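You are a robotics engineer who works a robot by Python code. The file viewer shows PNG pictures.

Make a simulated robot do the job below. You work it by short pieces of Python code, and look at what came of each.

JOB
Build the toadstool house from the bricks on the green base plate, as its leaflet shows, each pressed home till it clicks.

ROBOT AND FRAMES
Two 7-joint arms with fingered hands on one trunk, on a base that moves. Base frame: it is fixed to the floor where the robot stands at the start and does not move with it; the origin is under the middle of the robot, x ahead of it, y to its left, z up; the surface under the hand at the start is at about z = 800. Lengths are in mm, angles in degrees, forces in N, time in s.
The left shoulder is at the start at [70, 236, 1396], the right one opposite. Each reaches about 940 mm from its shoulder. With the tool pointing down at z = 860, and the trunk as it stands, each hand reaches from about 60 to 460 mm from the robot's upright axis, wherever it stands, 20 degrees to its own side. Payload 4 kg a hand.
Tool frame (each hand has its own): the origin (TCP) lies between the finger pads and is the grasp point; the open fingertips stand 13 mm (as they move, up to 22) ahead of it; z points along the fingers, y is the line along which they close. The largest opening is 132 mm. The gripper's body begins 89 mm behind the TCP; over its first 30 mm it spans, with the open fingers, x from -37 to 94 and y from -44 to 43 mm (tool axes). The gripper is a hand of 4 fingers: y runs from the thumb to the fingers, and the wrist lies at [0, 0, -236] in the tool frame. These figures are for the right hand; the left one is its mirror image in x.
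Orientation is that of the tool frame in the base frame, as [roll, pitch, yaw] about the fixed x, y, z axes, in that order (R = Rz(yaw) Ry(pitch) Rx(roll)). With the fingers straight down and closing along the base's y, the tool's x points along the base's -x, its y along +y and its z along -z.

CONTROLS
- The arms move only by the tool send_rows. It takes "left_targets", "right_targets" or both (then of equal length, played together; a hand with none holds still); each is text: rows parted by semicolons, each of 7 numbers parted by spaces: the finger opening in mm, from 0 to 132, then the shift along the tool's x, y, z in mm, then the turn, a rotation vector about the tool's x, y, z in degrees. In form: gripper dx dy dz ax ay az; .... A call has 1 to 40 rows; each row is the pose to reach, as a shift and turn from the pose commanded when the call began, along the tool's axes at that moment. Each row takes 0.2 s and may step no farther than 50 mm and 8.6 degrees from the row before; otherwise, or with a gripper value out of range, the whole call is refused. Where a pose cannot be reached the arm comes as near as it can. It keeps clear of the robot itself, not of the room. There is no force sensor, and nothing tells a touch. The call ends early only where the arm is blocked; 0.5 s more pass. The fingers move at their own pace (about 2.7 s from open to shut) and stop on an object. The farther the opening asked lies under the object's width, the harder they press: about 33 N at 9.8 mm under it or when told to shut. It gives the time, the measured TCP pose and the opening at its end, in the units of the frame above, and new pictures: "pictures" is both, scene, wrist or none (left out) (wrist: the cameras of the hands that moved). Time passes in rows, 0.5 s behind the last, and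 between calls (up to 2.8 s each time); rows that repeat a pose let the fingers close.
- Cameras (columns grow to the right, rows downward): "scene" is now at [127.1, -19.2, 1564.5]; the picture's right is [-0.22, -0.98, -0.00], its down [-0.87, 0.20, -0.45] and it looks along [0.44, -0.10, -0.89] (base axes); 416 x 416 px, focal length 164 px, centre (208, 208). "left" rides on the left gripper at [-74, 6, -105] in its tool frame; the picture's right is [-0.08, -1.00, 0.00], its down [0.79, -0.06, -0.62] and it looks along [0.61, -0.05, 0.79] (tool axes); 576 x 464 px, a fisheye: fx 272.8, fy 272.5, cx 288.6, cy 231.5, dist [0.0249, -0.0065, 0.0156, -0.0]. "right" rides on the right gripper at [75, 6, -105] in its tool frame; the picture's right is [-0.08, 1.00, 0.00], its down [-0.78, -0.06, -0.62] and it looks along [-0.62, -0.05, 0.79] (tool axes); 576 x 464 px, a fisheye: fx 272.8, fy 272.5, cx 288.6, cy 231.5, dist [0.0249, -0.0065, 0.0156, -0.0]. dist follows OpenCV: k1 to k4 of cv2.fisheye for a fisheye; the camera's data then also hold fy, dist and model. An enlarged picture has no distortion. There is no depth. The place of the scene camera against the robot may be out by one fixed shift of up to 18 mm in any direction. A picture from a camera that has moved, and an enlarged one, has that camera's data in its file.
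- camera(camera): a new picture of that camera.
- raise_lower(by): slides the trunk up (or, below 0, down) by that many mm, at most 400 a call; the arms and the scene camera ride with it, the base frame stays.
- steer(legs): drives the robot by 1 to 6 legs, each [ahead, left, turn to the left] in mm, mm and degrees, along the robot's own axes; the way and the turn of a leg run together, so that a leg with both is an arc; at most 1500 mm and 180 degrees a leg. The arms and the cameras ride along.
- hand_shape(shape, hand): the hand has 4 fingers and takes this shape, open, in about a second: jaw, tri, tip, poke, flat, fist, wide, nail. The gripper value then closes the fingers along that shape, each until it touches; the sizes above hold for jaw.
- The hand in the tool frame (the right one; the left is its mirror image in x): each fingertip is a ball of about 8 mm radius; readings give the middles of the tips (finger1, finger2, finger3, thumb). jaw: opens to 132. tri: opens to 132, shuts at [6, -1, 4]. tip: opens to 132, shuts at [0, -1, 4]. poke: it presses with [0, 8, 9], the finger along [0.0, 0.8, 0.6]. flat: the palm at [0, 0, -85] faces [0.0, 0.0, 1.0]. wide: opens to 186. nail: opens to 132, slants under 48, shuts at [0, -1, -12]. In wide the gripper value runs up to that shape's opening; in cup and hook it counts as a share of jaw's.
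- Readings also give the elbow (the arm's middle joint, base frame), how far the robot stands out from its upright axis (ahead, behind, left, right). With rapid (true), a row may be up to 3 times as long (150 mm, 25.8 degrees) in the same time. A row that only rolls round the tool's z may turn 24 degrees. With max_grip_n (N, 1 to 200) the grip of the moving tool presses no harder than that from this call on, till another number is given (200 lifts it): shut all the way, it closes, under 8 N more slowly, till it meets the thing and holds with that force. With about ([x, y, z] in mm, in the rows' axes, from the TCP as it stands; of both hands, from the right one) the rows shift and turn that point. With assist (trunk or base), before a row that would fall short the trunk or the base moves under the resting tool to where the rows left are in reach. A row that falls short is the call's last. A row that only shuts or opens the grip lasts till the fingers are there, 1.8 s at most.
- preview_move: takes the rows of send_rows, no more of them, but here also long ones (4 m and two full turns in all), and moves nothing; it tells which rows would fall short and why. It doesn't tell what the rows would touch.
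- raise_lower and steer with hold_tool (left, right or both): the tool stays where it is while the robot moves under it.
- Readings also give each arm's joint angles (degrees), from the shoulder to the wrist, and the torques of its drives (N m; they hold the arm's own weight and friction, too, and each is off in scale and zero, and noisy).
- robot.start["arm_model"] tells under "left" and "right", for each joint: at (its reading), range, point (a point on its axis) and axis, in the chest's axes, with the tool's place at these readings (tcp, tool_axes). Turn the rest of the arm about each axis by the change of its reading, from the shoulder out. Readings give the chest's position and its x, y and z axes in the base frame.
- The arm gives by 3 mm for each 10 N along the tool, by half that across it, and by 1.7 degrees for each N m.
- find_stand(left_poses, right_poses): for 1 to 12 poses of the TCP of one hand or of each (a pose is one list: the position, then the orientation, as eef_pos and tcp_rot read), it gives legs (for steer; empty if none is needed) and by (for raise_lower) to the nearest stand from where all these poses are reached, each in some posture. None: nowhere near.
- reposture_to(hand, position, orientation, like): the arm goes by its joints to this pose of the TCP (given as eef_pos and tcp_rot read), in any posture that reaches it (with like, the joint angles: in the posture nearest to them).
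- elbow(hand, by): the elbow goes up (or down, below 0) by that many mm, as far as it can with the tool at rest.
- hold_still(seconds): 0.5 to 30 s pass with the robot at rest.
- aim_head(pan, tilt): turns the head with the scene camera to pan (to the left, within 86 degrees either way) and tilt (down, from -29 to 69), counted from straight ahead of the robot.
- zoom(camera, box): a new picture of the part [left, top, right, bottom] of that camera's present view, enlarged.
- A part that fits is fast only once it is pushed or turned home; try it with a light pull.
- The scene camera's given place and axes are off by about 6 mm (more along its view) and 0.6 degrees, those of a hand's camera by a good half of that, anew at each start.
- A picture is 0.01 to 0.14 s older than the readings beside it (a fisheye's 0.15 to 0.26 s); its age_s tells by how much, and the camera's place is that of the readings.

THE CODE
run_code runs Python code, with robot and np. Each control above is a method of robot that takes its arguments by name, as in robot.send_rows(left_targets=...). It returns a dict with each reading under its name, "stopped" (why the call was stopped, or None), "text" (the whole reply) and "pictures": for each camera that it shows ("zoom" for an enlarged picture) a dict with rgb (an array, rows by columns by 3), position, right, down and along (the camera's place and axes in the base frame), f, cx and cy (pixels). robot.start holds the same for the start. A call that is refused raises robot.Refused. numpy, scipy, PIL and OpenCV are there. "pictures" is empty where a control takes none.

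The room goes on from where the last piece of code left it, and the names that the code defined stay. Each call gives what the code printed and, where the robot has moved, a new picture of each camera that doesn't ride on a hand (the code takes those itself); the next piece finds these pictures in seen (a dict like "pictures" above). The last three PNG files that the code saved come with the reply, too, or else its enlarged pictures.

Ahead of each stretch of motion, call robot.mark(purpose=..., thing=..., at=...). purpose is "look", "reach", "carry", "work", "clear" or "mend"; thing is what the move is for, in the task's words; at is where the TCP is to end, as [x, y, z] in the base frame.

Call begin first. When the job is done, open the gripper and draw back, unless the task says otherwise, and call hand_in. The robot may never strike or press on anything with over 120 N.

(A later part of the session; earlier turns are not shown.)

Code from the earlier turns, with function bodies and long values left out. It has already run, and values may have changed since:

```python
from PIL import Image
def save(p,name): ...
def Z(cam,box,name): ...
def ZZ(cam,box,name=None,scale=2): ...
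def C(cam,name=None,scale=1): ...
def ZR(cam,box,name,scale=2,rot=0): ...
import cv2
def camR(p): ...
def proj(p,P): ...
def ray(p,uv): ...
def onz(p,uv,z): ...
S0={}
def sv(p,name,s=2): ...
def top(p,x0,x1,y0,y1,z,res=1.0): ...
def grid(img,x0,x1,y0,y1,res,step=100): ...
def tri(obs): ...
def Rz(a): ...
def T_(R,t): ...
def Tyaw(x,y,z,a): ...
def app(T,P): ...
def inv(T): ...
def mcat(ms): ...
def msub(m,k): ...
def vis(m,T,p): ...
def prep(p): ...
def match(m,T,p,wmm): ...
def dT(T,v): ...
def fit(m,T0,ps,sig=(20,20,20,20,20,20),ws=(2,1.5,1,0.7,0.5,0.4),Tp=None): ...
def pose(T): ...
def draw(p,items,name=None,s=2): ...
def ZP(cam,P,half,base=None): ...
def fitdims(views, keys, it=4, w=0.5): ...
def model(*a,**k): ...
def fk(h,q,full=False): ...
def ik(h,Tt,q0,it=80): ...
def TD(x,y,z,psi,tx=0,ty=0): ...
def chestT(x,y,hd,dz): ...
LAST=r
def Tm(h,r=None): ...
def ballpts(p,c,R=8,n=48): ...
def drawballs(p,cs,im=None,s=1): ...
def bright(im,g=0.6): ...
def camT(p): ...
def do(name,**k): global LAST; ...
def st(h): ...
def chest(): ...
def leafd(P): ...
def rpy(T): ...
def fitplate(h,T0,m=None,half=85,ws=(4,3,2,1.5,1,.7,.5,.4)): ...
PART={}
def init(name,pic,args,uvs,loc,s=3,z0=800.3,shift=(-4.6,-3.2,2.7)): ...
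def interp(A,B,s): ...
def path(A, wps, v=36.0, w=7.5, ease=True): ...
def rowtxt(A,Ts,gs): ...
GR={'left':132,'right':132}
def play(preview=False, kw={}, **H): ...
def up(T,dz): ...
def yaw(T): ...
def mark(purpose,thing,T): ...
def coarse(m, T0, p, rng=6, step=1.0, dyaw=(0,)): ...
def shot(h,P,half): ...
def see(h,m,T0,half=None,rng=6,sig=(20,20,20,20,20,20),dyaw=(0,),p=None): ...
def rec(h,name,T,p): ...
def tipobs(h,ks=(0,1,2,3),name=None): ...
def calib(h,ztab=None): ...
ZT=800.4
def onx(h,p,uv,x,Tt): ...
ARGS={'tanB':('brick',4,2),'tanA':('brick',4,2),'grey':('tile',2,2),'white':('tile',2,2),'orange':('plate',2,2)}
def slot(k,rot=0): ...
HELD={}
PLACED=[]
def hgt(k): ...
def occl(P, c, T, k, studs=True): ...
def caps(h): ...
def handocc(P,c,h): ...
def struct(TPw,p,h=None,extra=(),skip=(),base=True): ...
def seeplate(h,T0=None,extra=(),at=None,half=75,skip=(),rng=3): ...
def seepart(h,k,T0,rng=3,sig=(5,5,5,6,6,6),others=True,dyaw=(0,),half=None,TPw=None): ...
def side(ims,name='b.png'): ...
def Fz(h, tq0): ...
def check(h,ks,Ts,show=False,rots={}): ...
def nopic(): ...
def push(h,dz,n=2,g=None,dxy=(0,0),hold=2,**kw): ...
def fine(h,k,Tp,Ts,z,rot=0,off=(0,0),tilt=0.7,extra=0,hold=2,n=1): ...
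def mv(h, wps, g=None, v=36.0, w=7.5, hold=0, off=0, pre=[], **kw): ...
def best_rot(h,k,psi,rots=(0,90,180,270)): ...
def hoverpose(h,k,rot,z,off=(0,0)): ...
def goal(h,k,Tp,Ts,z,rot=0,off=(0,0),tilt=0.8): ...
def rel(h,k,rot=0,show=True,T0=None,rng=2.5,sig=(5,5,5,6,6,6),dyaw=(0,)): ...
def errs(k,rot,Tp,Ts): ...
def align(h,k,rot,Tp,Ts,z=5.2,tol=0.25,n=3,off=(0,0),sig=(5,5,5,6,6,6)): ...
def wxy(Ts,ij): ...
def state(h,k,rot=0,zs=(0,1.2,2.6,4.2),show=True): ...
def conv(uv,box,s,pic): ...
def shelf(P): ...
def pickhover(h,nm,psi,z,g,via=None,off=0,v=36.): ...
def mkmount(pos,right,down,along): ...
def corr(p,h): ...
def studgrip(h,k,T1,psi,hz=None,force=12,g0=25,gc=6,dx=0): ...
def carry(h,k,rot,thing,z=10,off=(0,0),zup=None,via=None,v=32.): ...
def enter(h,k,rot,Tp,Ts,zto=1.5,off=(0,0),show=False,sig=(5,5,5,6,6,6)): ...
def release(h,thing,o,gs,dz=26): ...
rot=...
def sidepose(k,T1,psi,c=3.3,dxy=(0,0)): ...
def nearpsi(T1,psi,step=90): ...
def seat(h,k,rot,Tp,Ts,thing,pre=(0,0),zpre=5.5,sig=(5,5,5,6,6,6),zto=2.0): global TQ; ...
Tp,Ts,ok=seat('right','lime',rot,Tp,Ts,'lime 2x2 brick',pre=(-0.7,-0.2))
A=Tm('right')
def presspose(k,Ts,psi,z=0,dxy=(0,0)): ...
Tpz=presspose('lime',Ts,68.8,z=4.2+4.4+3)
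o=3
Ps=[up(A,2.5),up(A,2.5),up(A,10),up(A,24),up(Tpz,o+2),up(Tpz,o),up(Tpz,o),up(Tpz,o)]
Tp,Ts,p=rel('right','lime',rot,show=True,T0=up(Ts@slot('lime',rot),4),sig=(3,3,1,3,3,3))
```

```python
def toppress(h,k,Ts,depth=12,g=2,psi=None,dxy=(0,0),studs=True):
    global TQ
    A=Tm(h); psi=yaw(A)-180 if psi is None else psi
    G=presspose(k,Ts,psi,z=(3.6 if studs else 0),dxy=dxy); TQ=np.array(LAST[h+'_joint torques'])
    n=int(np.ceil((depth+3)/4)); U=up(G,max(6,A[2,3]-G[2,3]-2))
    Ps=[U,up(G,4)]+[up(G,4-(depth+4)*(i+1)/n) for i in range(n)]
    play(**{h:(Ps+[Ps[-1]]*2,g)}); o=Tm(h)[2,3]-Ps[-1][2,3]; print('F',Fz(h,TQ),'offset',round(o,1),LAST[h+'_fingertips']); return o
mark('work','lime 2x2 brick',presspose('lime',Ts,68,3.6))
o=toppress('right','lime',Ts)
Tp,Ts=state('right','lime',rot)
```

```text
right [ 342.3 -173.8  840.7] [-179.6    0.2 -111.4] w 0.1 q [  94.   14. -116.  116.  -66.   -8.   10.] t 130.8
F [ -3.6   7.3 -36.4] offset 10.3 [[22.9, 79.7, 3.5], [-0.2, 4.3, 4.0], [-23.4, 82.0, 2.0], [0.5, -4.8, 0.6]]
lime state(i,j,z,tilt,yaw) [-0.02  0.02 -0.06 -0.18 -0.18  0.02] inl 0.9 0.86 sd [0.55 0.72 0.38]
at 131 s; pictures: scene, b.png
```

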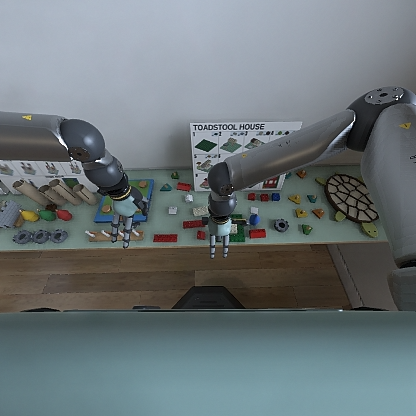

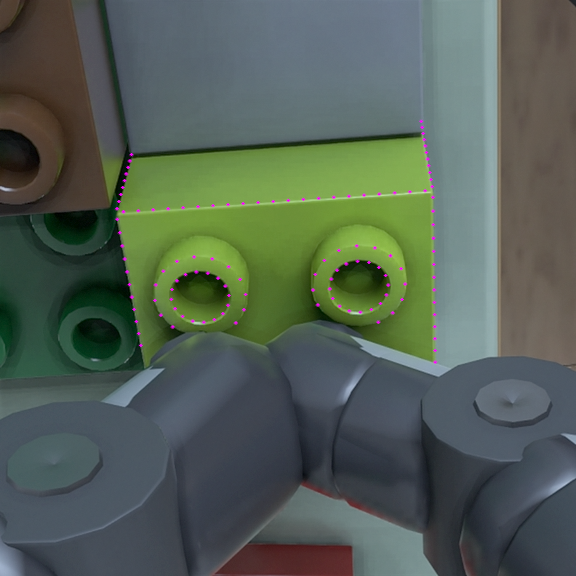

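```python
PLACED.append('lime')
A=Tm('right'); mark('clear','lime 2x2 brick',TD(345,-230,935,50))
mv('right',[up(A,35),TD(345,-230,935,50)],g=[2,2,26,44],off=o,hold=1)
Ts,i2,p2_,m2=seeplate('right'); print(pose(Ts)); check('right',['lime','br1','tan1','tanB','grey'],Ts)
SH=Tyaw(0,0,0,-20)
def topS(p,u0,u1,v0,v1,z,res,step=50):
    us=np.arange(u1,u0,-res); vs=np.arange(v1,v0,-res); U,V=np.meshgrid(us,vs,indexing='ij')
    P=app(SH,np.stack([U,V,np.full_like(U,z,dtype=float)],-1)); uv=proj(p,P).astype(np.float32)
    im=cv2.remap(p['rgb'],uv[...,0]-0.5,uv[...,1]-0.5,cv2.INTER_CUBIC); return grid(bright(im,0.65),u0,u1,v0,v1,res,step)
Image.fromarray(topS(S0['r1'],350,790,-1110,-800,812,0.45)).save('a.png')
for nm,uv in [('teal',(543,350)),('orange',(482,450)),('green',(653,530)),('orange2',(833,617))]:
    print(nm,shelf(onz(S0['r1'],np.array(uv)/3,830)))
```

```text
right [ 344.6 -231.7  935.9] [ 179.6   -0.2 -130. ] w 41.7 q [ 108.   25. -113.  124.  -68.    6.   26.] t 132.5
[ 368.23 -236.66  799.81   -0.02    0.17 -110.99]
  check lime dz 0.05 tilt -0.1 -0.0 inl 0.96 n 187 sd 0.36
  check br1 dz 0.28 tilt -0.1 0.3 inl 0.82 n 259 sd 0.28
  check tan1 dz -0.09 tilt 0.0 -0.1 inl 0.96 n 290 sd 0.3
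  check tanB dz 0.19 tilt 0.0 0.0 inl 0.97 n 430 sd 0.14
  check grey dz 0.97 tilt 0.2 1.1 inl 0.87 n 113 sd 0.23
teal [  664. -1020.   830.]
orange [ 639. -945.  830.]
green [ 562. -946.  830.]
orange2 [ 484. -946.  830.]
at 132 s; pictures: scene, a.png
```

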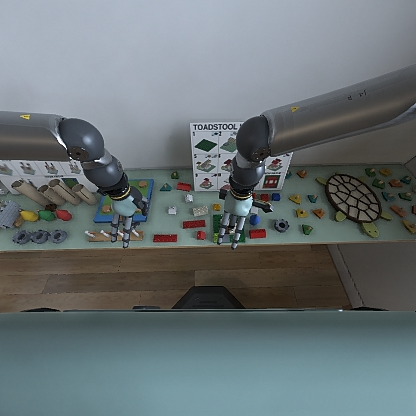

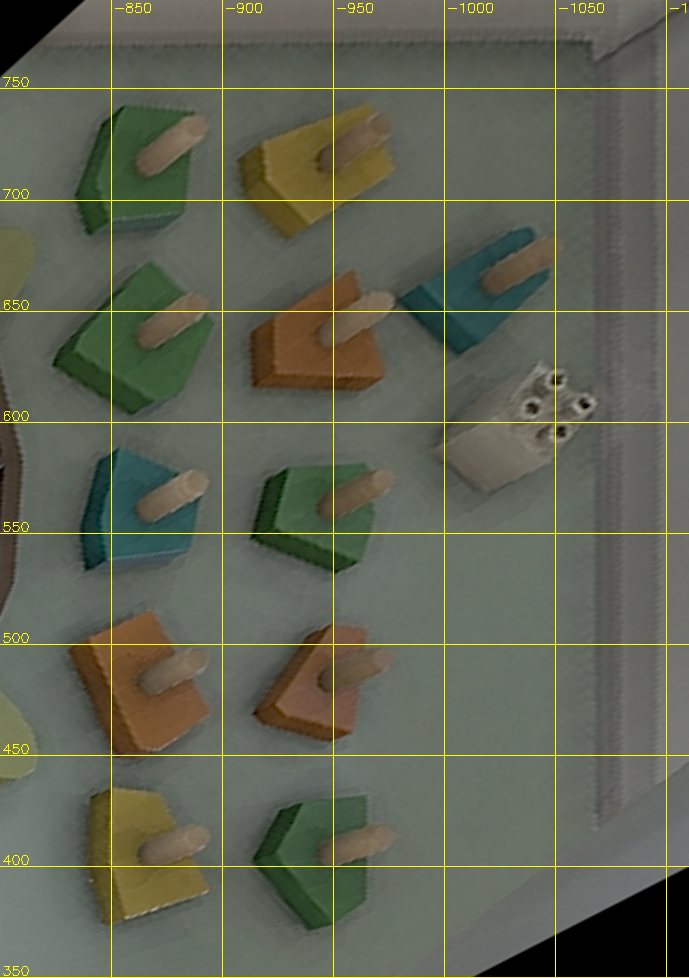

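```python
def handpts(h,g=44,crept=False):
    s=1 if h=='right' else -1; a=g/2
    P=[((0,a+8,5),8),((0,a+21,-13),10),((0,a*.35+46,-47),13),((0,35,-85),14),((0,-a-9.5,4),9.5),((0,-a-19,-15),12),((0,-a*.35-48,-46),15),((0,-35,-85),16)]
    for x in(-23,23): P+=[((x,80,4) if crept else (x,101,-11),8),((x,76,-20) if crept else (x,86,-32),10),((x,62,-57),13),((x,35,-88),14)]
    for x in(-22,22):
        for y in(-28,28): P+=[((x,y,-105),17),((x,y*.8,-140),19)]
    P+=[((s*78,6,-108),20),((s*60,6,-140),15),((-s*50,6,-135),18),((0,0,-180),45),((0,0,-236),52)]
    return np.array([p for p,r in P],float),np.array([r for p,r in P],float)
def armclear(h,stand,T,q):
    Ch=SH@chestT(*stand); q,e,mg,_=ik(h,inv(Ch)@T,q); _,pts,_=fk(h,q,True); return q.round(),round(e),round(mg),app(inv(SH)@Ch,pts).round()
t2=PART['tan2']['T']; print(shelf(t2[:3,3]),yaw(t2)+20)
Tg=TD(t2[0,3],t2[1,3],ZT+16+4.4,-50-20,ty=-12); print('lean',(inv(SH)@Tg)[:3,2].round(2))
P,R=handpts('right'); W=app(inv(SH)@Tg,P); print('wall clearance',(W[:,1]-R+1086).round()); print('height',(W[:,2]-R-ZT).round())
for stand in[(30,-450,0,-130),(30,-500,0,-130),(60,-480,0,-130),(60,-480,10,-130)]:
    o_=armclear('right',stand,Tg,LAST['right_joint angles']); print(stand,o_[:3],'elbow',o_[3][3],'wrist',o_[3][4])
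print(LAST['stands out'],LAST['right_elbow'],LAST['robot x, y, heading'],LAST['chest position'])
```

```text
[  599. -1033.   800.] -129.8565387822738
lean [ 0.13 -0.16 -0.98]
wall clearance [ 63.  72.  82.  75.  22.  17.   9.  28.  94.  86.  71.  58. 128. 120. 106.  92.  18.  25.  54.  54.  51.  58.  87.  87. 112. 109.  22.  36.  38.]
height [  8.  23.  53.  90.   7.  23.  50.  88.  28.  46.  68.  97.  18.  37.  58.  88. 111. 143. 111. 143. 102. 134. 102. 134.  90. 130. 145. 151. 199.]
(30, -450, 0, -130) (array([ 78.,  60., -98.,  63., -63.,  -6.,  53.]), 0, 21) elbow [ 292. -972. 1221.] wrist [ 557. -992. 1130.]
(30, -500, 0, -130) (array([  79.,   60., -100.,   71.,  -65.,  -10.,   62.]), 0, 19) elbow [  295. -1020.  1224.] wrist [ 560. -996. 1130.]
(60, -480, 0, -130) (array([ 78.,  65., -99.,  76., -64., -11.,  61.]), 0, 20) elbow [  296. -1018.  1227.] wrist [ 560. -998. 1130.]
(60, -480, 10, -130) (array([ 72.,  82., -96.,  84., -61., -11.,  62.]), 0, 23) elbow [  301. -1021.  1240.] wrist [ 560. -997. 1130.]
[476.0, 288.0, 560.0, 428.0] [229.2, -468.2, 1351.3] [0.3, 2.4, -21.3] [4.7, -1.7, 1261.7]
at 132 s; pictures: none, as the robot has not moved
```

```python
def goto(u,v,hd=0):
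    x,y,h0=LAST['robot x, y, heading']; tgt=app(SH,[u,v,0])[:2]; d=Rz(-h0)[:2,:2]@(tgt-[x,y]); turn=(hd-20)-h0
    if abs(turn)<2: turn=0
    r=do('steer',legs=[[round(float(d[0]),1),round(float(d[1]),1),round(float(turn),1)]]); print(LAST['robot x, y, heading'],shelf([*LAST['robot x, y, heading'][:2],0])); return r
mark('reach','second tan 2x2 brick',Tg)
goto(35,-420)
r=do('aim_head',pan=-30,tilt=52)
S0['r3']=ZP('scene',t2[:3,3],130); sv(S0['r3'],'a.png',3)
```

```text
[-114.1, -409.6, -21.4] [  33. -424.    0.]
at 137 s; pictures: scene, a.png
```

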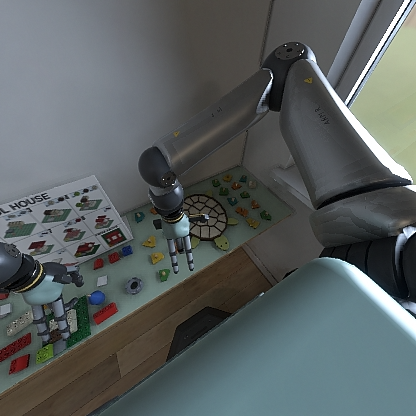

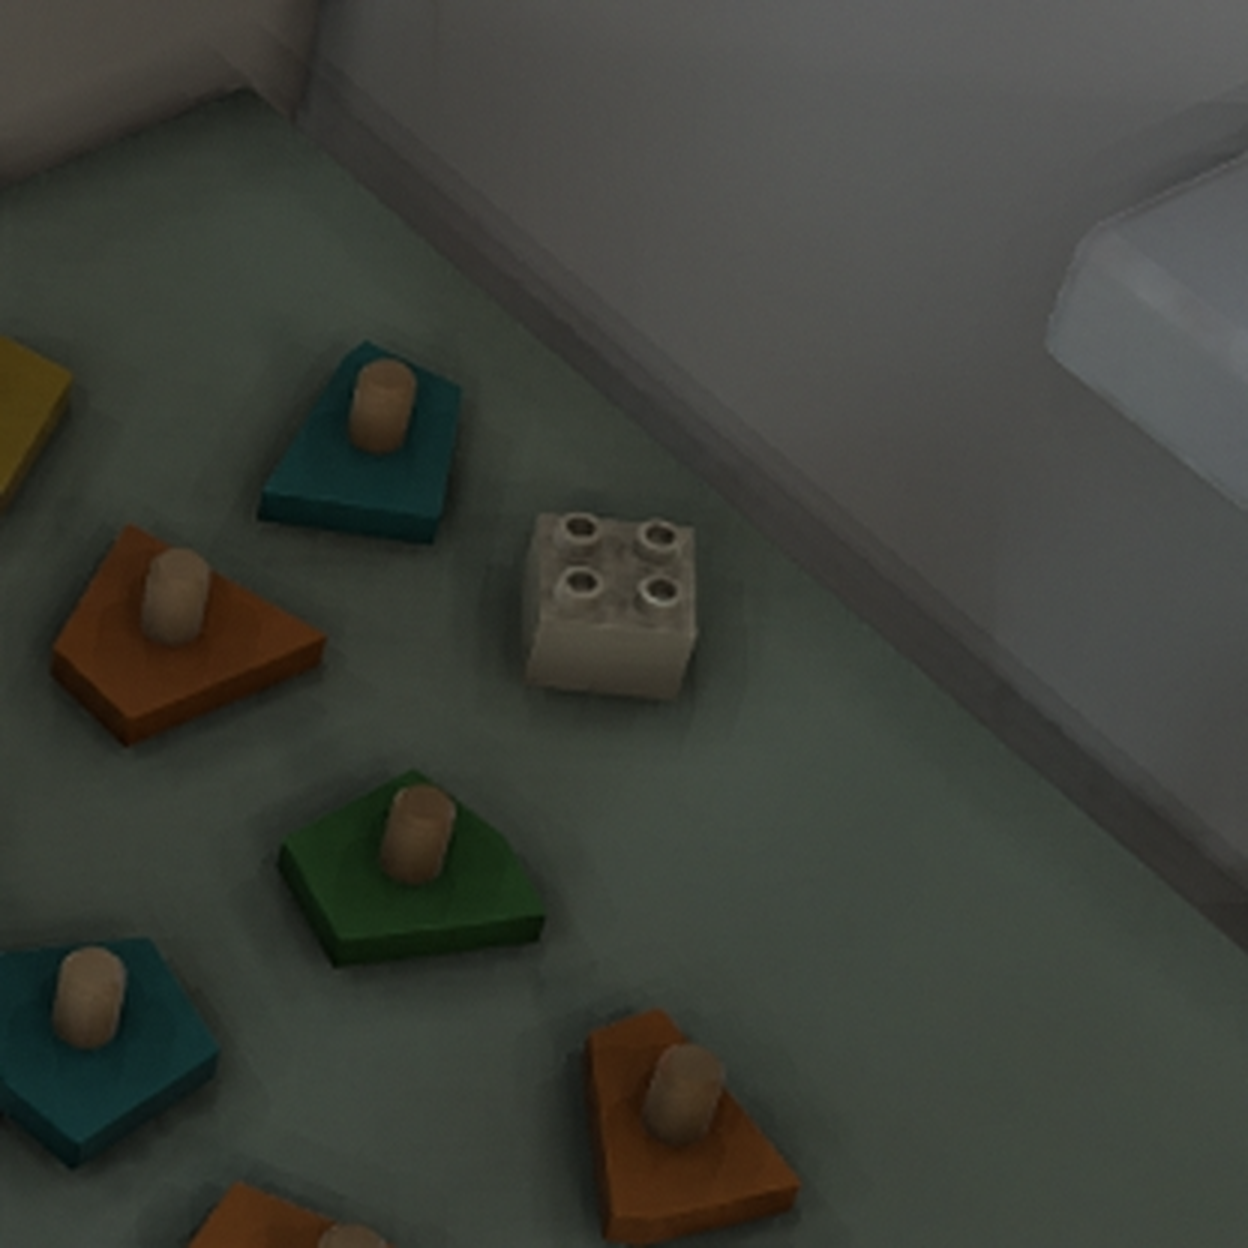

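```python
for a,b in [((936,213),(1047,340)),((952,152),(1092,235))]:
    X,e=tri([(S0['r1'],np.array(a)/3),(S0['r3'],np.array(b)/3)]); print('sill',shelf(X),e)
init('tan2','r3',('brick',2,2),[(580,527),(660,590)],[(-8,8),(8,-8)],shift=(0,0,0)); print(shelf(PART['tan2']['T'][:3,3]))
for uv in[(300,128),(715,490),(1245,945)]: print('edge',shelf(onz(S0['r3'],np.array(uv)/3,800.3)))
for uv in[(385,380),(178,568),(421,805)]: print('knob',shelf(onz(S0['r3'],np.array(uv)/3,830)))
X,e=tri([(S0['r1'],np.array((543,350))/3),(S0['r3'],np.array((385,376))/3)]); print(shelf(X),e)
p=ZZ('scene',[225,90,365,230]); Image.fromarray(bright(p['rgb'])).resize((1248,1248),Image.LANCZOS).save('a.png'); S0['r4']=p
```

```text
sill [  524. -1027.   937.] [0.34, 0.34]
sill [  527. -1033.   955.] [0.46, 0.46]
tan2 [  211.62 -1168.49   800.3   -150.11] 0.47
[  599. -1026.   800.]
edge [  765. -1078.   800.]
edge [  621. -1078.   800.]
edge [  466. -1079.   800.]
knob [  662. -1013.   830.]
knob [ 639. -941.  830.]
knob [ 562. -941.  830.]
[  656. -1007.   839.] [0.26, 0.26]
at 137 s; pictures: a.png
```

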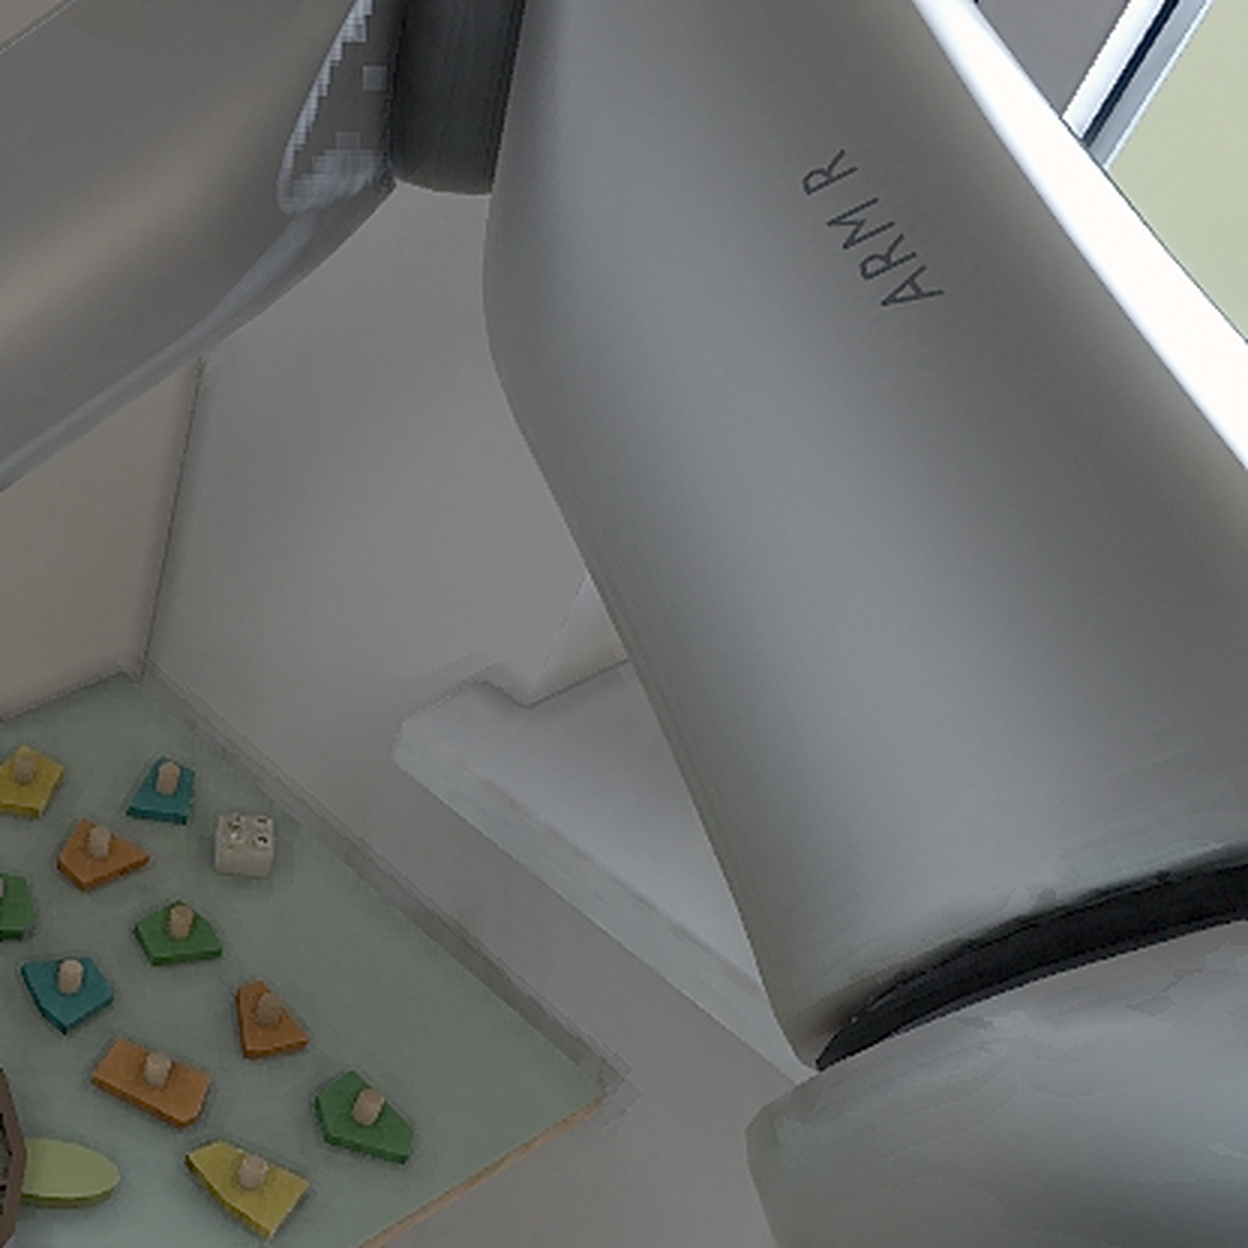

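```python
def boxd(W,R,lo,hi): return np.linalg.norm(np.maximum(np.maximum(lo-W,W-hi),0),axis=1)-R
def corner_clear(T):
    P,R=handpts('right'); W=app(inv(SH)@T,P)
    return round((W[:,1]-R+1079).min()),round(boxd(W,R,np.array([-500,-1200,915]),np.array([536,-1024,960])).min()),round((W[:,2]-R-ZT).min())
t2=PART['tan2']['T']
for ty in(-8,-10,-12,-15):
    Tg=TD(t2[0,3],t2[1,3],ZT+16+4.4,-50-20,ty=ty); print(ty,corner_clear(Tg),corner_clear(Tg@T_(np.eye(3),[0,0,-45])))
Tg=TD(t2[0,3],t2[1,3],ZT+16+4.4,-70,ty=-12); Th=T_(np.eye(3),app(SH,[5,10,0]))@Tg@T_(np.eye(3),[0,0,-48])
V=T_(np.eye(3),app(SH,[0,110,0])+[0,0,35])@Th
Ps=path(Tm('right'),[V,Th])
q=LAST['right_joint angles']; Ch=chest()
for T in Ps[::3]+[Ps[-1]]:
    q,e,mg,_=ik('right',inv(Ch)@T,q,it=12); print(shelf(T[:3,3]),corner_clear(T),'elbow',shelf(app(Ch,fk('right',q,True)[1][3])),round(e))
print(robot.preview_move(right_targets=rowtxt(Tm('right'),Ps,[44]*len(Ps)))['text'])
```

```text
-8 (7, 2, 7) (12, -3, 52)
-10 (9, 2, 7) (15, -4, 51)
-12 (10, 2, 7) (17, -6, 51)
-15 (12, 3, 7) (21, -7, 51)
[ 442. -539.  936.] (451, 405, 122) elbow [ 407. -800. 1352.] 0
[ 472. -607.  929.] (402, 355, 115) elbow [ 376. -858. 1342.] 0
[ 501. -675.  923.] (338, 284, 108) elbow [ 344. -900. 1330.] 0
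[ 530. -743.  917.] (268, 213, 102) elbow [ 318. -927. 1318.] 0
[ 560. -811.  911.] (206, 151, 96) elbow [ 302. -941. 1306.] 0
[ 589. -879.  904.] (152, 97, 91) elbow [ 301. -944. 1296.] 0
[ 597. -971.  880.] (65, 12, 66) elbow [ 290. -952. 1279.] 0
[  597. -1008.   868.] (28, -3, 54) elbow [ 289. -953. 1270.] 0
every row is in reach
right fingertips at the last pose, as now bent (base frame): [[305.0, -1091.0, 872.0], [246.0, -1141.0, 860.0], [319.0, -1134.0, 881.0], [189.0, -1162.0, 862.0]]
at 137 s; pictures: scene
```

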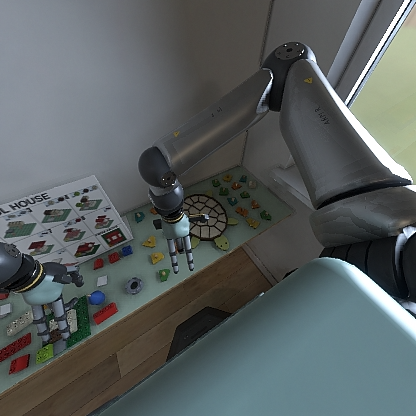

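```python
q1=dict(S0['r1']); q1['position']=q1['position']+(PART['tan2']['T'][:3,3]-t2[:3,3])
q1['position']=S0['r1']['position']+(PART['tan2']['T'][:3,3]-np.array([209.36,-1175.98,800.3]))
for a,b in [((936,213),(1047,340)),((952,152),(1092,235)),((543,350),(385,376)),((415,262),(300,122))]:
    X,e=tri([(q1,np.array(a)/3),(S0['r3'],np.array(b)/3)]); print('pt',shelf(X),e)
def onv(p,uv,v):
    o_=app(inv(SH),p['position']); d=SH[:3,:3].T@ray(p,np.array(uv,float)); return (o_+d*(v-o_[1])/d[1]).round()
for vw in(-1079,-1085,-1095):
    a=onv(S0['r4'],np.array((483,680))/3,vw); print(vw,a,shelf(onz(S0['r4'],np.array((403,720))/3,a[2])))
P,R=handpts('right'); W=app(inv(SH)@Tg@T_(np.eye(3),[0,0,-25]),P); d=boxd(W,R,np.array([-500,-1200,915]),np.array([536,-1024,960])); print(np.c_[P,W,d][np.argsort(d)[:5]].round())
```

```text
pt [  532. -1038.   926.] [0.5, 0.5]
pt [  535. -1045.   945.] [0.62, 0.62]
pt [  666. -1018.   826.] [0.4, 0.4]
pt [  777. -1088.   792.] [1.71, 1.71]
-1079 [  523. -1079.   965.] [  521. -1020.   965.]
-1085 [  526. -1085.   960.] [  525. -1026.   960.]
-1095 [  532. -1095.   952.] [  531. -1035.   952.]
[[   22.   -28.  -105.   546. -1006.   943.     3.]
 [    0.   -35.   -85.   557. -1031.   928.     5.]
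 [    0.   -56.   -46.   546. -1050.   890.    12.]
 [   22.   -22.  -140.   545.  -997.   978.    14.]
 [  -22.   -28.  -105.   574. -1039.   953.    21.]]
at 137 s; pictures: none, as the robot has not moved
```

```python
Tg=TD(t2[0,3],t2[1,3],ZT+16+4.4,-70,ty=-11); Th=T_(np.eye(3),app(SH,[10,20,44]))@Tg
V=T_(np.eye(3),app(SH,[0,100,35]))@Th
print(corner_clear(Th),corner_clear(V))
mark('reach','second tan 2x2 brick',Tg)
mv('right',[V,Th],g=44,hold=2)
print(shelf(LAST['right_elbow']))
T1,i1,p1_,m1=seepart('right','tan2',t2,rng=10,sig=(10,10,3,1,1,6),others=False); print(pose(T1),shelf(T1[:3,3]),i1['inl'],i1['sd']); side([draw(p1_,[(m1,T1)],s=1)])
pr=C('right'); Image.fromarray(bright(pr['rgb'])).resize((1152,928),Image.LANCZOS).save('a.png')
pz=ZP('scene',Th[:3,3]+[0,0,60],170); Image.fromarray(bright(pz['rgb'])).resize((832,832),Image.LANCZOS).save('c.png')
```

```text
(29, 10, 51) (129, 78, 86)
right [  229.8 -1151.6   862.4] [179.8  10.9 110.3] w 42.8 q [  97.   57. -123.   68.  -60.    4.   62.] t 142.0
[ 305. -945. 1278.]
[  215.76 -1164.8    800.01     0.24     0.1   -150.14] [  601. -1021.   800.] 0.93 [0.13 0.24 0.28 0.29 0.27 0.22]
at 142 s; pictures: scene, b.png, a.png, c.png
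```

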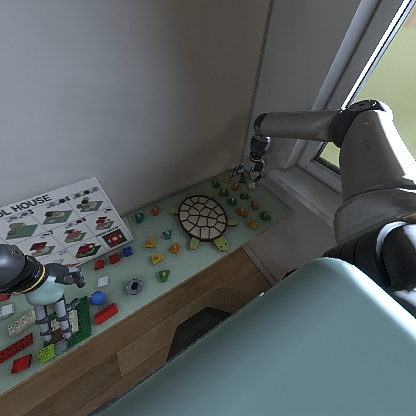

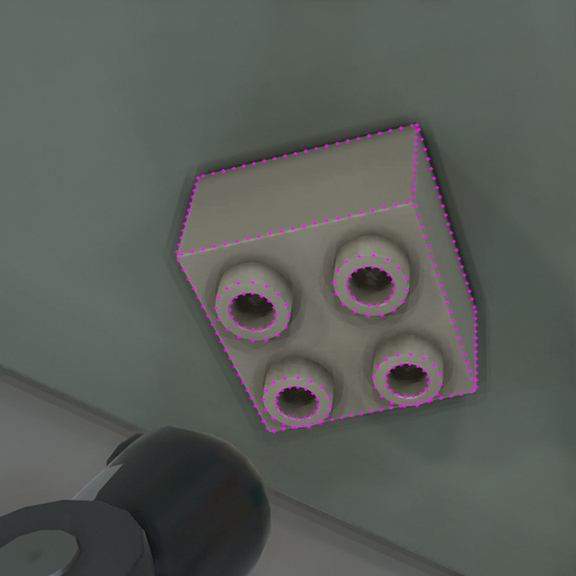

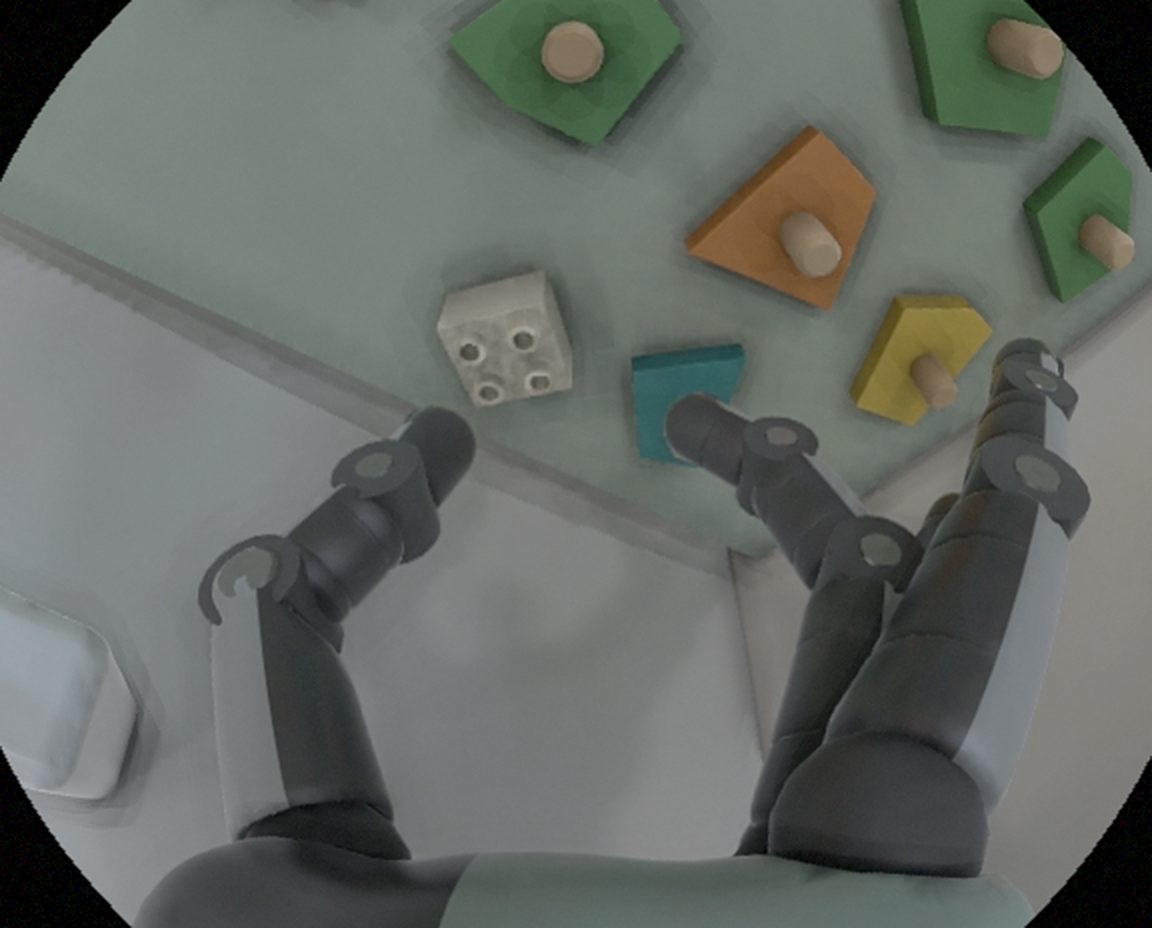

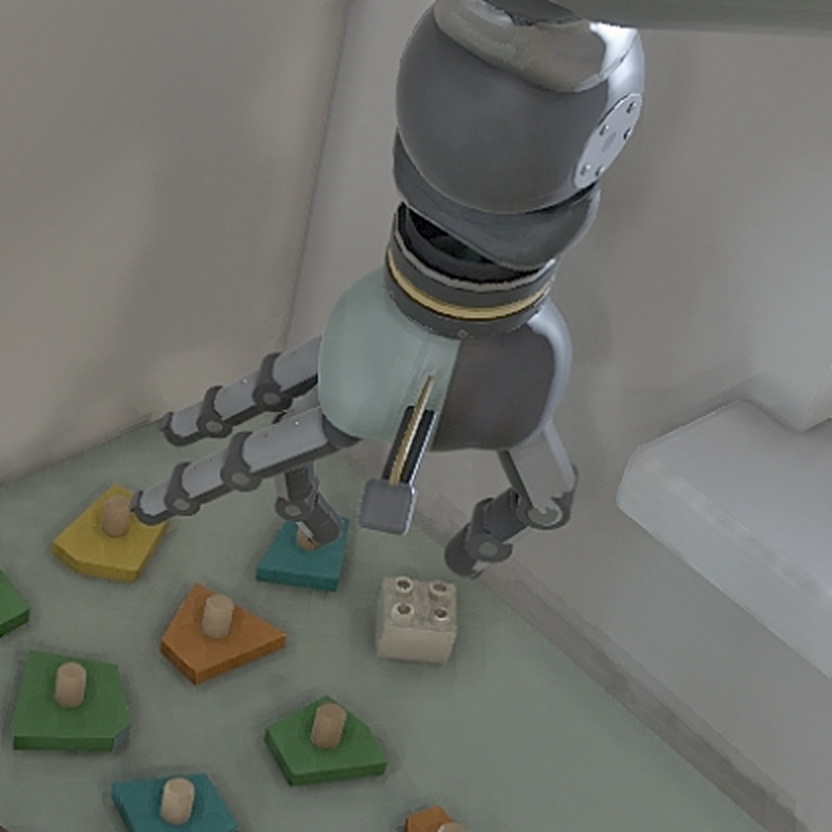

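```python
def sidepose(k,T1,psi,c=3.6,dxy=(0,0),tx=0,ty=0):
    P=app(T1,[dxy[0],dxy[1],0]); return TD(P[0],P[1],P[2]+hgt(k)-c,psi,tx,ty)@T_(np.eye(3),[0,0,-4.4])
Tg=sidepose('tan2',T1,-69,ty=-11)
A=Tm('right'); Ps=path(A,[T_(np.eye(3),app(SH,[1,2,17]))@Tg,Tg],v=12)
Ex=T_(np.eye(3),app(SH,[10,20,48]))@Tg
Po=[up(Tg,7),T_(np.eye(3),app(SH,[3,6,22]))@Tg,T_(np.eye(3),app(SH,[8,15,40]))@Tg,Ex,Ex,Ex]
play(right=(Ps+[Tg,Tg]+Po,[44]*(len(Ps)+1)+[19]*7),kw=dict(max_grip_n=25))
print(LAST['right_fingertips'])
HELD['right']=inv(Tg)@T1
Tp,i1,p1_,m1=seepart('right','tan2',Tm('right')@HELD['right'],rng=4,others=False,dyaw=(-10,-7,-4,0),sig=(5,5,5,8,8,10)); print(pose(HELD['right'])); HELD['right']=inv(Tm('right'))@Tp; print(pose(HELD['right']),i1['inl']); side([draw(p1_,[(m1,Tp)],s=1)])
pr=C('right'); Image.fromarray(bright(pr['rgb'])).save('a.png')
```

```text
right [  231.5 -1149.1   867. ] [-179.7   11.   110.8] w 28.3 q [  97.   57. -121.   68.  -62.    3.   61.] t 145.7
[[23.3, 89.2, -0.3], [0.1, 20.8, 4.8], [-23.1, 83.8, 0.7], [-0.1, -22.8, 3.1]]
[  2.98   0.    19.71 169.37  -1.78 -98.68]
[  2.52   0.87  17.89 169.24  -0.77 -96.18] 0.85
at 146 s; pictures: scene, b.png, a.png
```

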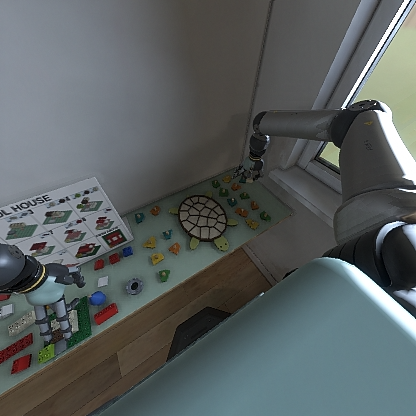

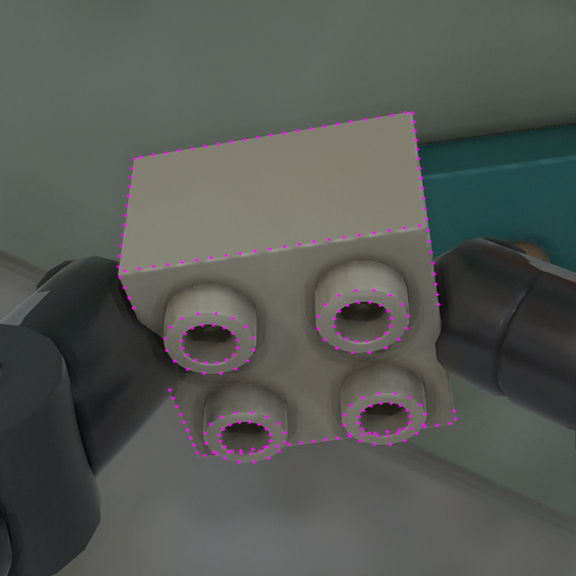

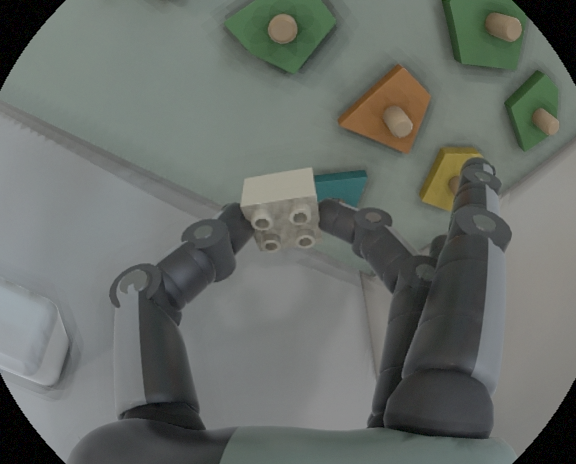

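```python
rot=best_rot('right','tan2',-22); Th=hoverpose('right','tan2',rot,11); print(rot,pose(Th))
A=Tm('right'); mark('carry','second tan 2x2 brick',Th)
Tw=T_(np.eye(3),app(SH,[33,-424,0]))@Th; Tw[2,3]=935
mv('right',[T_(np.eye(3),app(SH,[0,90,40]))@A,Tw])
goto(0,0)
r=do('aim_head',pan=0,tilt=58); st('right'); st('left')
Ts,i2,p2_,m2=seeplate('right',rng=8); print(pose(Ts),i2['inl']); side([draw(p2_,[(m2,Ts)],s=1)])
```

```text
0 [ 387.66 -228.81  855.04  179.6    10.78  152.6 ]
right [ 272.4 -639.4  939. ] [179.5  10.8 152.8] w 27.7 q [ 108.   20. -114.  123.  -69.   -6.  107.] t 150.1
[0.4, -6.3, -21.6] [ 3. -6.  0.]
right [ 383.2 -232.1  939. ] [179.4  10.7 152.5] w 27.7 q [ 107.   20. -114.  123.  -69.   -6.  107.] t 154.6
left [470.3  65.8 928.5] [ 179.9   -0.1 -135.4] w 25.8 q [ 111.   49. -122.  128.  -69.    1.  -38.] t 154.6
[ 366.98 -236.83  801.22   -0.12    0.43 -111.03] 0.84
at 155 s; pictures: scene, b.png
```

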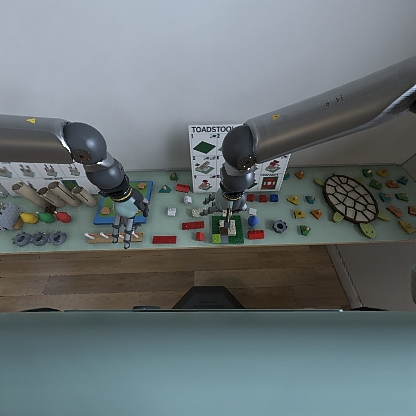

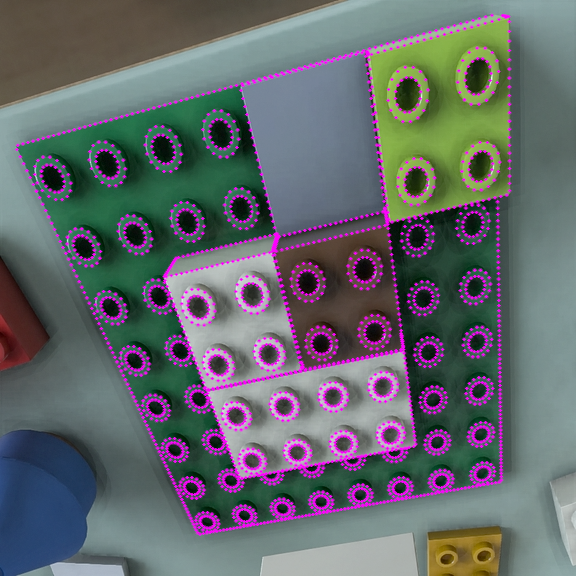

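```python
TP=Tyaw(367.5,-236.8,ZT,-111.05)
Tp,i1,p1_,m1=seepart('right','tan2',Tm('right')@HELD['right']); HELD['right']=inv(Tm('right'))@Tp; print(pose(HELD['right']),i1['inl'])
Th=hoverpose('right','tan2',rot,9.5); mv('right',[up(Th,18),Th],v=22,hold=2)
Tp,Ts,p=rel('right','tan2',rot)
Tp,Ts,ok=seat('right','tan2',rot,Tp,Ts,'second tan 2x2 brick'); print(ok)
```

```text
[  2.05   0.71  18.31 169.4   -0.42 -95.95] 0.91
right [ 388.9 -226.4  853.2] [179.7  10.7 153.1] w 27.7 q [  98.   17. -120.  116.  -64.  -16.  102.] t 156.3
tan2 err(i,j,z,tilt,yaw) [-0.58  0.24  9.43 -0.1  -0.48 -0.11] inl 0.9 0.82 sd [0.16 0.26 0.22] | plate [ 369.18 -235.58  800.04 -110.99] | cam [ -1.99 -16.79 134.61]
right [ 386.4 -227.2  849.1] [179.2  10.6 153.1] w 27.7 q [  97.   17. -120.  116.  -63.  -17.  102.] t 157.2
tan2 err(i,j,z,tilt,yaw) [ 0.07 -1.11  5.42 -0.18 -0.05 -0.17] inl 0.89 0.84 sd [0.17 0.27 0.23] | plate [ 368.21 -236.05  800.02 -110.89] | cam [ -1.95 -16.77 134.48]
right [ 389.3 -227.3  846.8] [179.3  10.7 153.1] w 27.7 q [  97.   17. -120.  116.  -63.  -17.  101.] t 158.3
tan2 err(i,j,z,tilt,yaw) [-0.07  0.16  3.07 -0.45 -0.15 -0.14] inl 0.88 0.83 sd [0.16 0.26 0.22] | plate [ 369.81 -236.06  800.21 -110.88] | cam [ -2.08 -16.67 134.4 ]
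[ 0.4  3.7 -4.6]
True
at 158 s; pictures: scene, b.png, z.png
```

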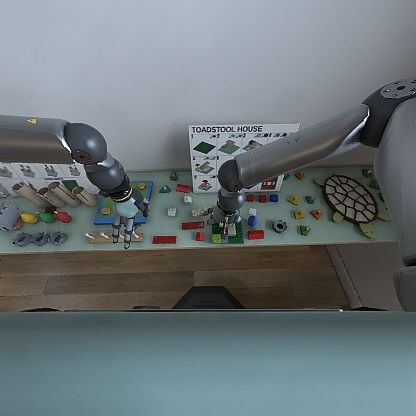

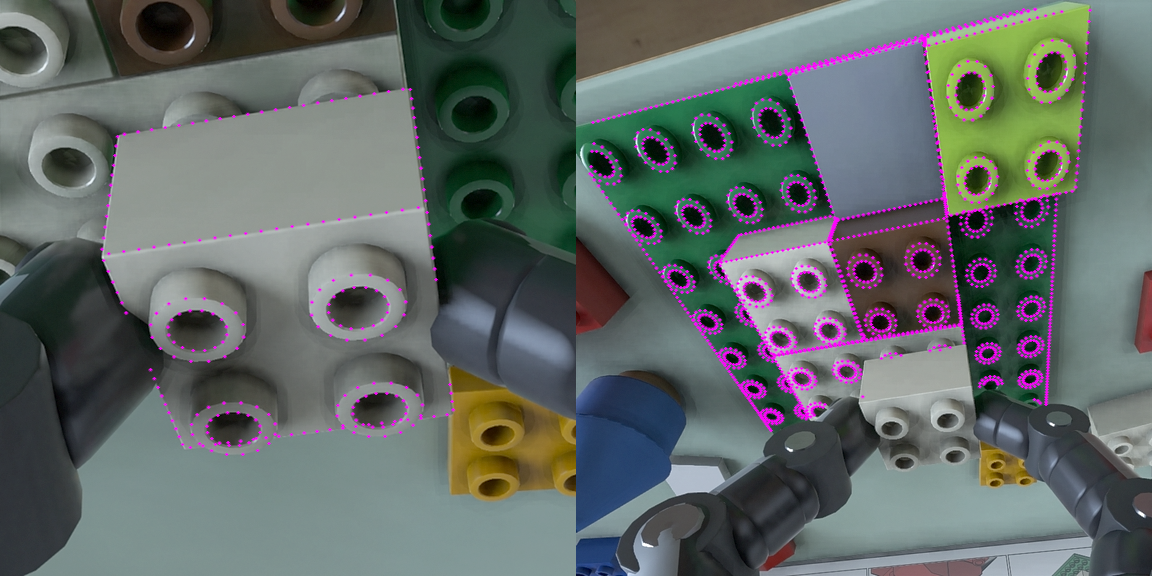

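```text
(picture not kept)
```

```python
push('right',11.5,n=3); print(Fz('right',TQ),LAST['right_fingertips']); Tp,Ts=state('right','tan2',rot); print(pose(inv(Tm('right'))@Tp))
```

```text
right [ 390.1 -228.6  843.5] [179.7  11.  153.1] w 29.1 q [  96.   16. -120.  115.  -63.  -17.  101.] t 159.4
[  4.8  12.9 -38.5] [[23.3, 89.2, -0.3], [0.1, 20.8, 4.8], [-22.7, 83.0, 2.4], [0.0, -21.4, 2.3]]
tan2 state(i,j,z,tilt,yaw) [-0.05  0.03  0.82 -1.65 -0.7  -0.1 ] inl 0.91 0.83 sd [0.14 0.26 0.27]
[  2.76   0.91  16.77 167.39  -0.26 -95.74]
at 159 s; pictures: scene, b.png
```

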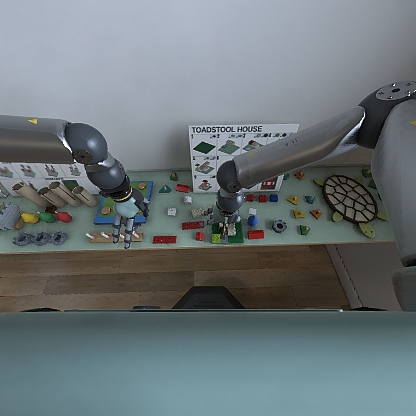

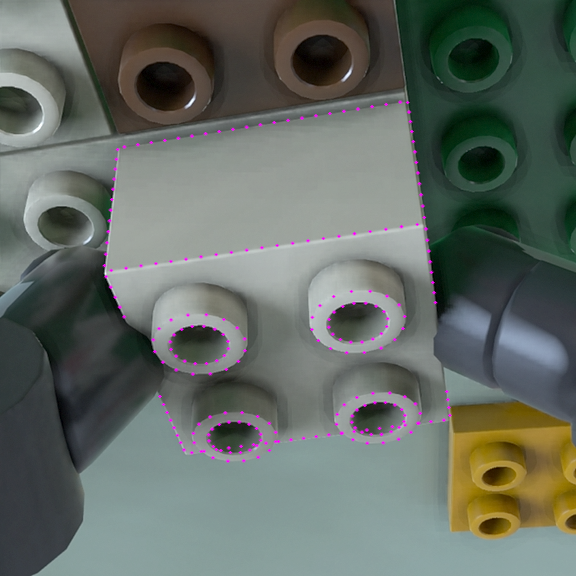

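```python
def repress(h,k,Ts,o,gopen=42,depth=12,psi=None,dxy=(0,0),g=3,studs=True,z0=3.0,clear=3):
    A=Tm(h); psi=yaw(A)-180 if psi is None else psi
    G=presspose(k,Ts,psi,z=(3.6 if studs else 0),dxy=dxy); U=up(G,z0+1+clear+1); rise=U[2,3]-A[2,3]
    Ps=[A,A]+path(A,[up(A,rise*0.7),U],v=14,w=6,ease=False); gs=[GR[h]]+[gopen]*(len(Ps)-1)
    n=int(np.ceil((depth+4)/4)); Pd=[U]+[up(G,4-(depth+4)*i/n) for i in range(n+1)]; Pd+=[Pd[-1]]*2
    tq=np.array(LAST[h+'_joint torques']); f0=Fz(h,TQ)
    play(**{h:([up(T,o) for T in Ps+Pd],gs+[g]*len(Pd))})
    o=Tm(h)[2,3]-Pd[-1][2,3]; print('F',Fz(h,TQ),'offset',round(o,1),LAST[h+'_fingertips']); return o
o=repress('right','tan2',Ts,10,psi=-21)
Tp,Ts=state('right','tan2',rot)
```

```text
right [ 388.3 -230.3  859.8] [179.6  -0.2 159.3] w 6.4 q [  98.   19. -118.  109.  -63.   -1.   87.] t 165.5
F [  5.9  13.9 -33.8] offset 10.3 [[22.8, 90.5, -3.1], [-0.4, 5.3, 2.9], [-22.9, 94.1, -6.0], [0.2, -7.1, 0.7]]
tan2 state(i,j,z,tilt,yaw) [-0.05 -0.03 -0.5  -0.64 -0.31 -0.04] inl 0.92 0.82 sd [0.5  0.56 0.38]
at 165 s; pictures: scene, b.png
```

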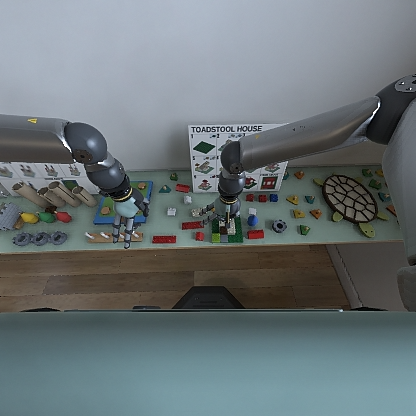

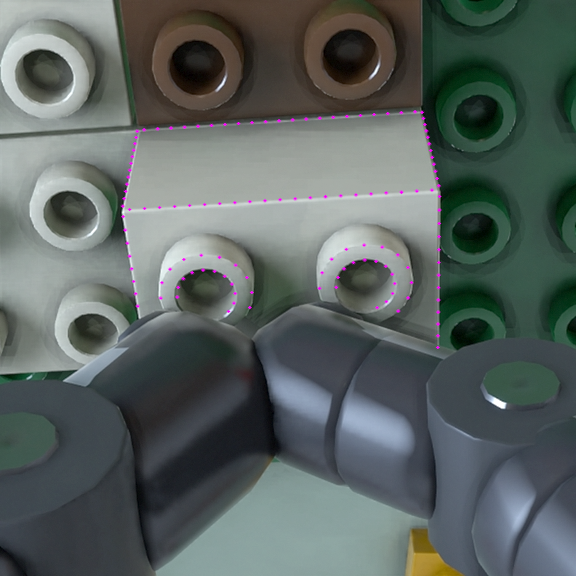

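```python
PLACED.append('tan2')
A=Tm('right'); Tw=TD(380,-290,950,-21); mark('clear','second tan 2x2 brick',Tw)
mv('right',[up(A,40),Tw],g=[3,3,26,44],off=o,hold=1)
Ts,i2,p2_,m2=seeplate('right'); print(pose(Ts)); check('right',['tan2','lime','br1','tan1','grey'],Ts)
mark('reach','second brown 2x2 brick',TD(744,470,825,0))
goto(10,560)
S0['t1']=ZP('scene',[744,470,840],150); sv(S0['t1'],'a.png',3)
```

```text
right [ 380.1 -286.8  950.3] [179.6  -0.1 158.9] w 43.2 q [ 109.   30. -115.  117.  -69.    8.   84.] t 167.2
[ 371.67 -236.06  799.35   -0.02    0.17 -111.24]
  check tan2 dz -0.02 tilt -0.1 -0.2 inl 0.84 n 290 sd 0.26
  check lime dz 0.11 tilt -0.0 -0.0 inl 0.97 n 233 sd 0.26
  check br1 dz 0.12 tilt 0.0 0.1 inl 0.89 n 260 sd 0.39
  check tan1 dz -0.21 tilt 0.2 -0.0 inl 0.82 n 257 sd 0.45
  check grey dz 1.52 tilt -0.4 1.1 inl 0.91 n 113 sd 0.34
[205.8, 534.3, -21.5] [ 11. 572.   0.]
at 171 s; pictures: scene, a.png
```

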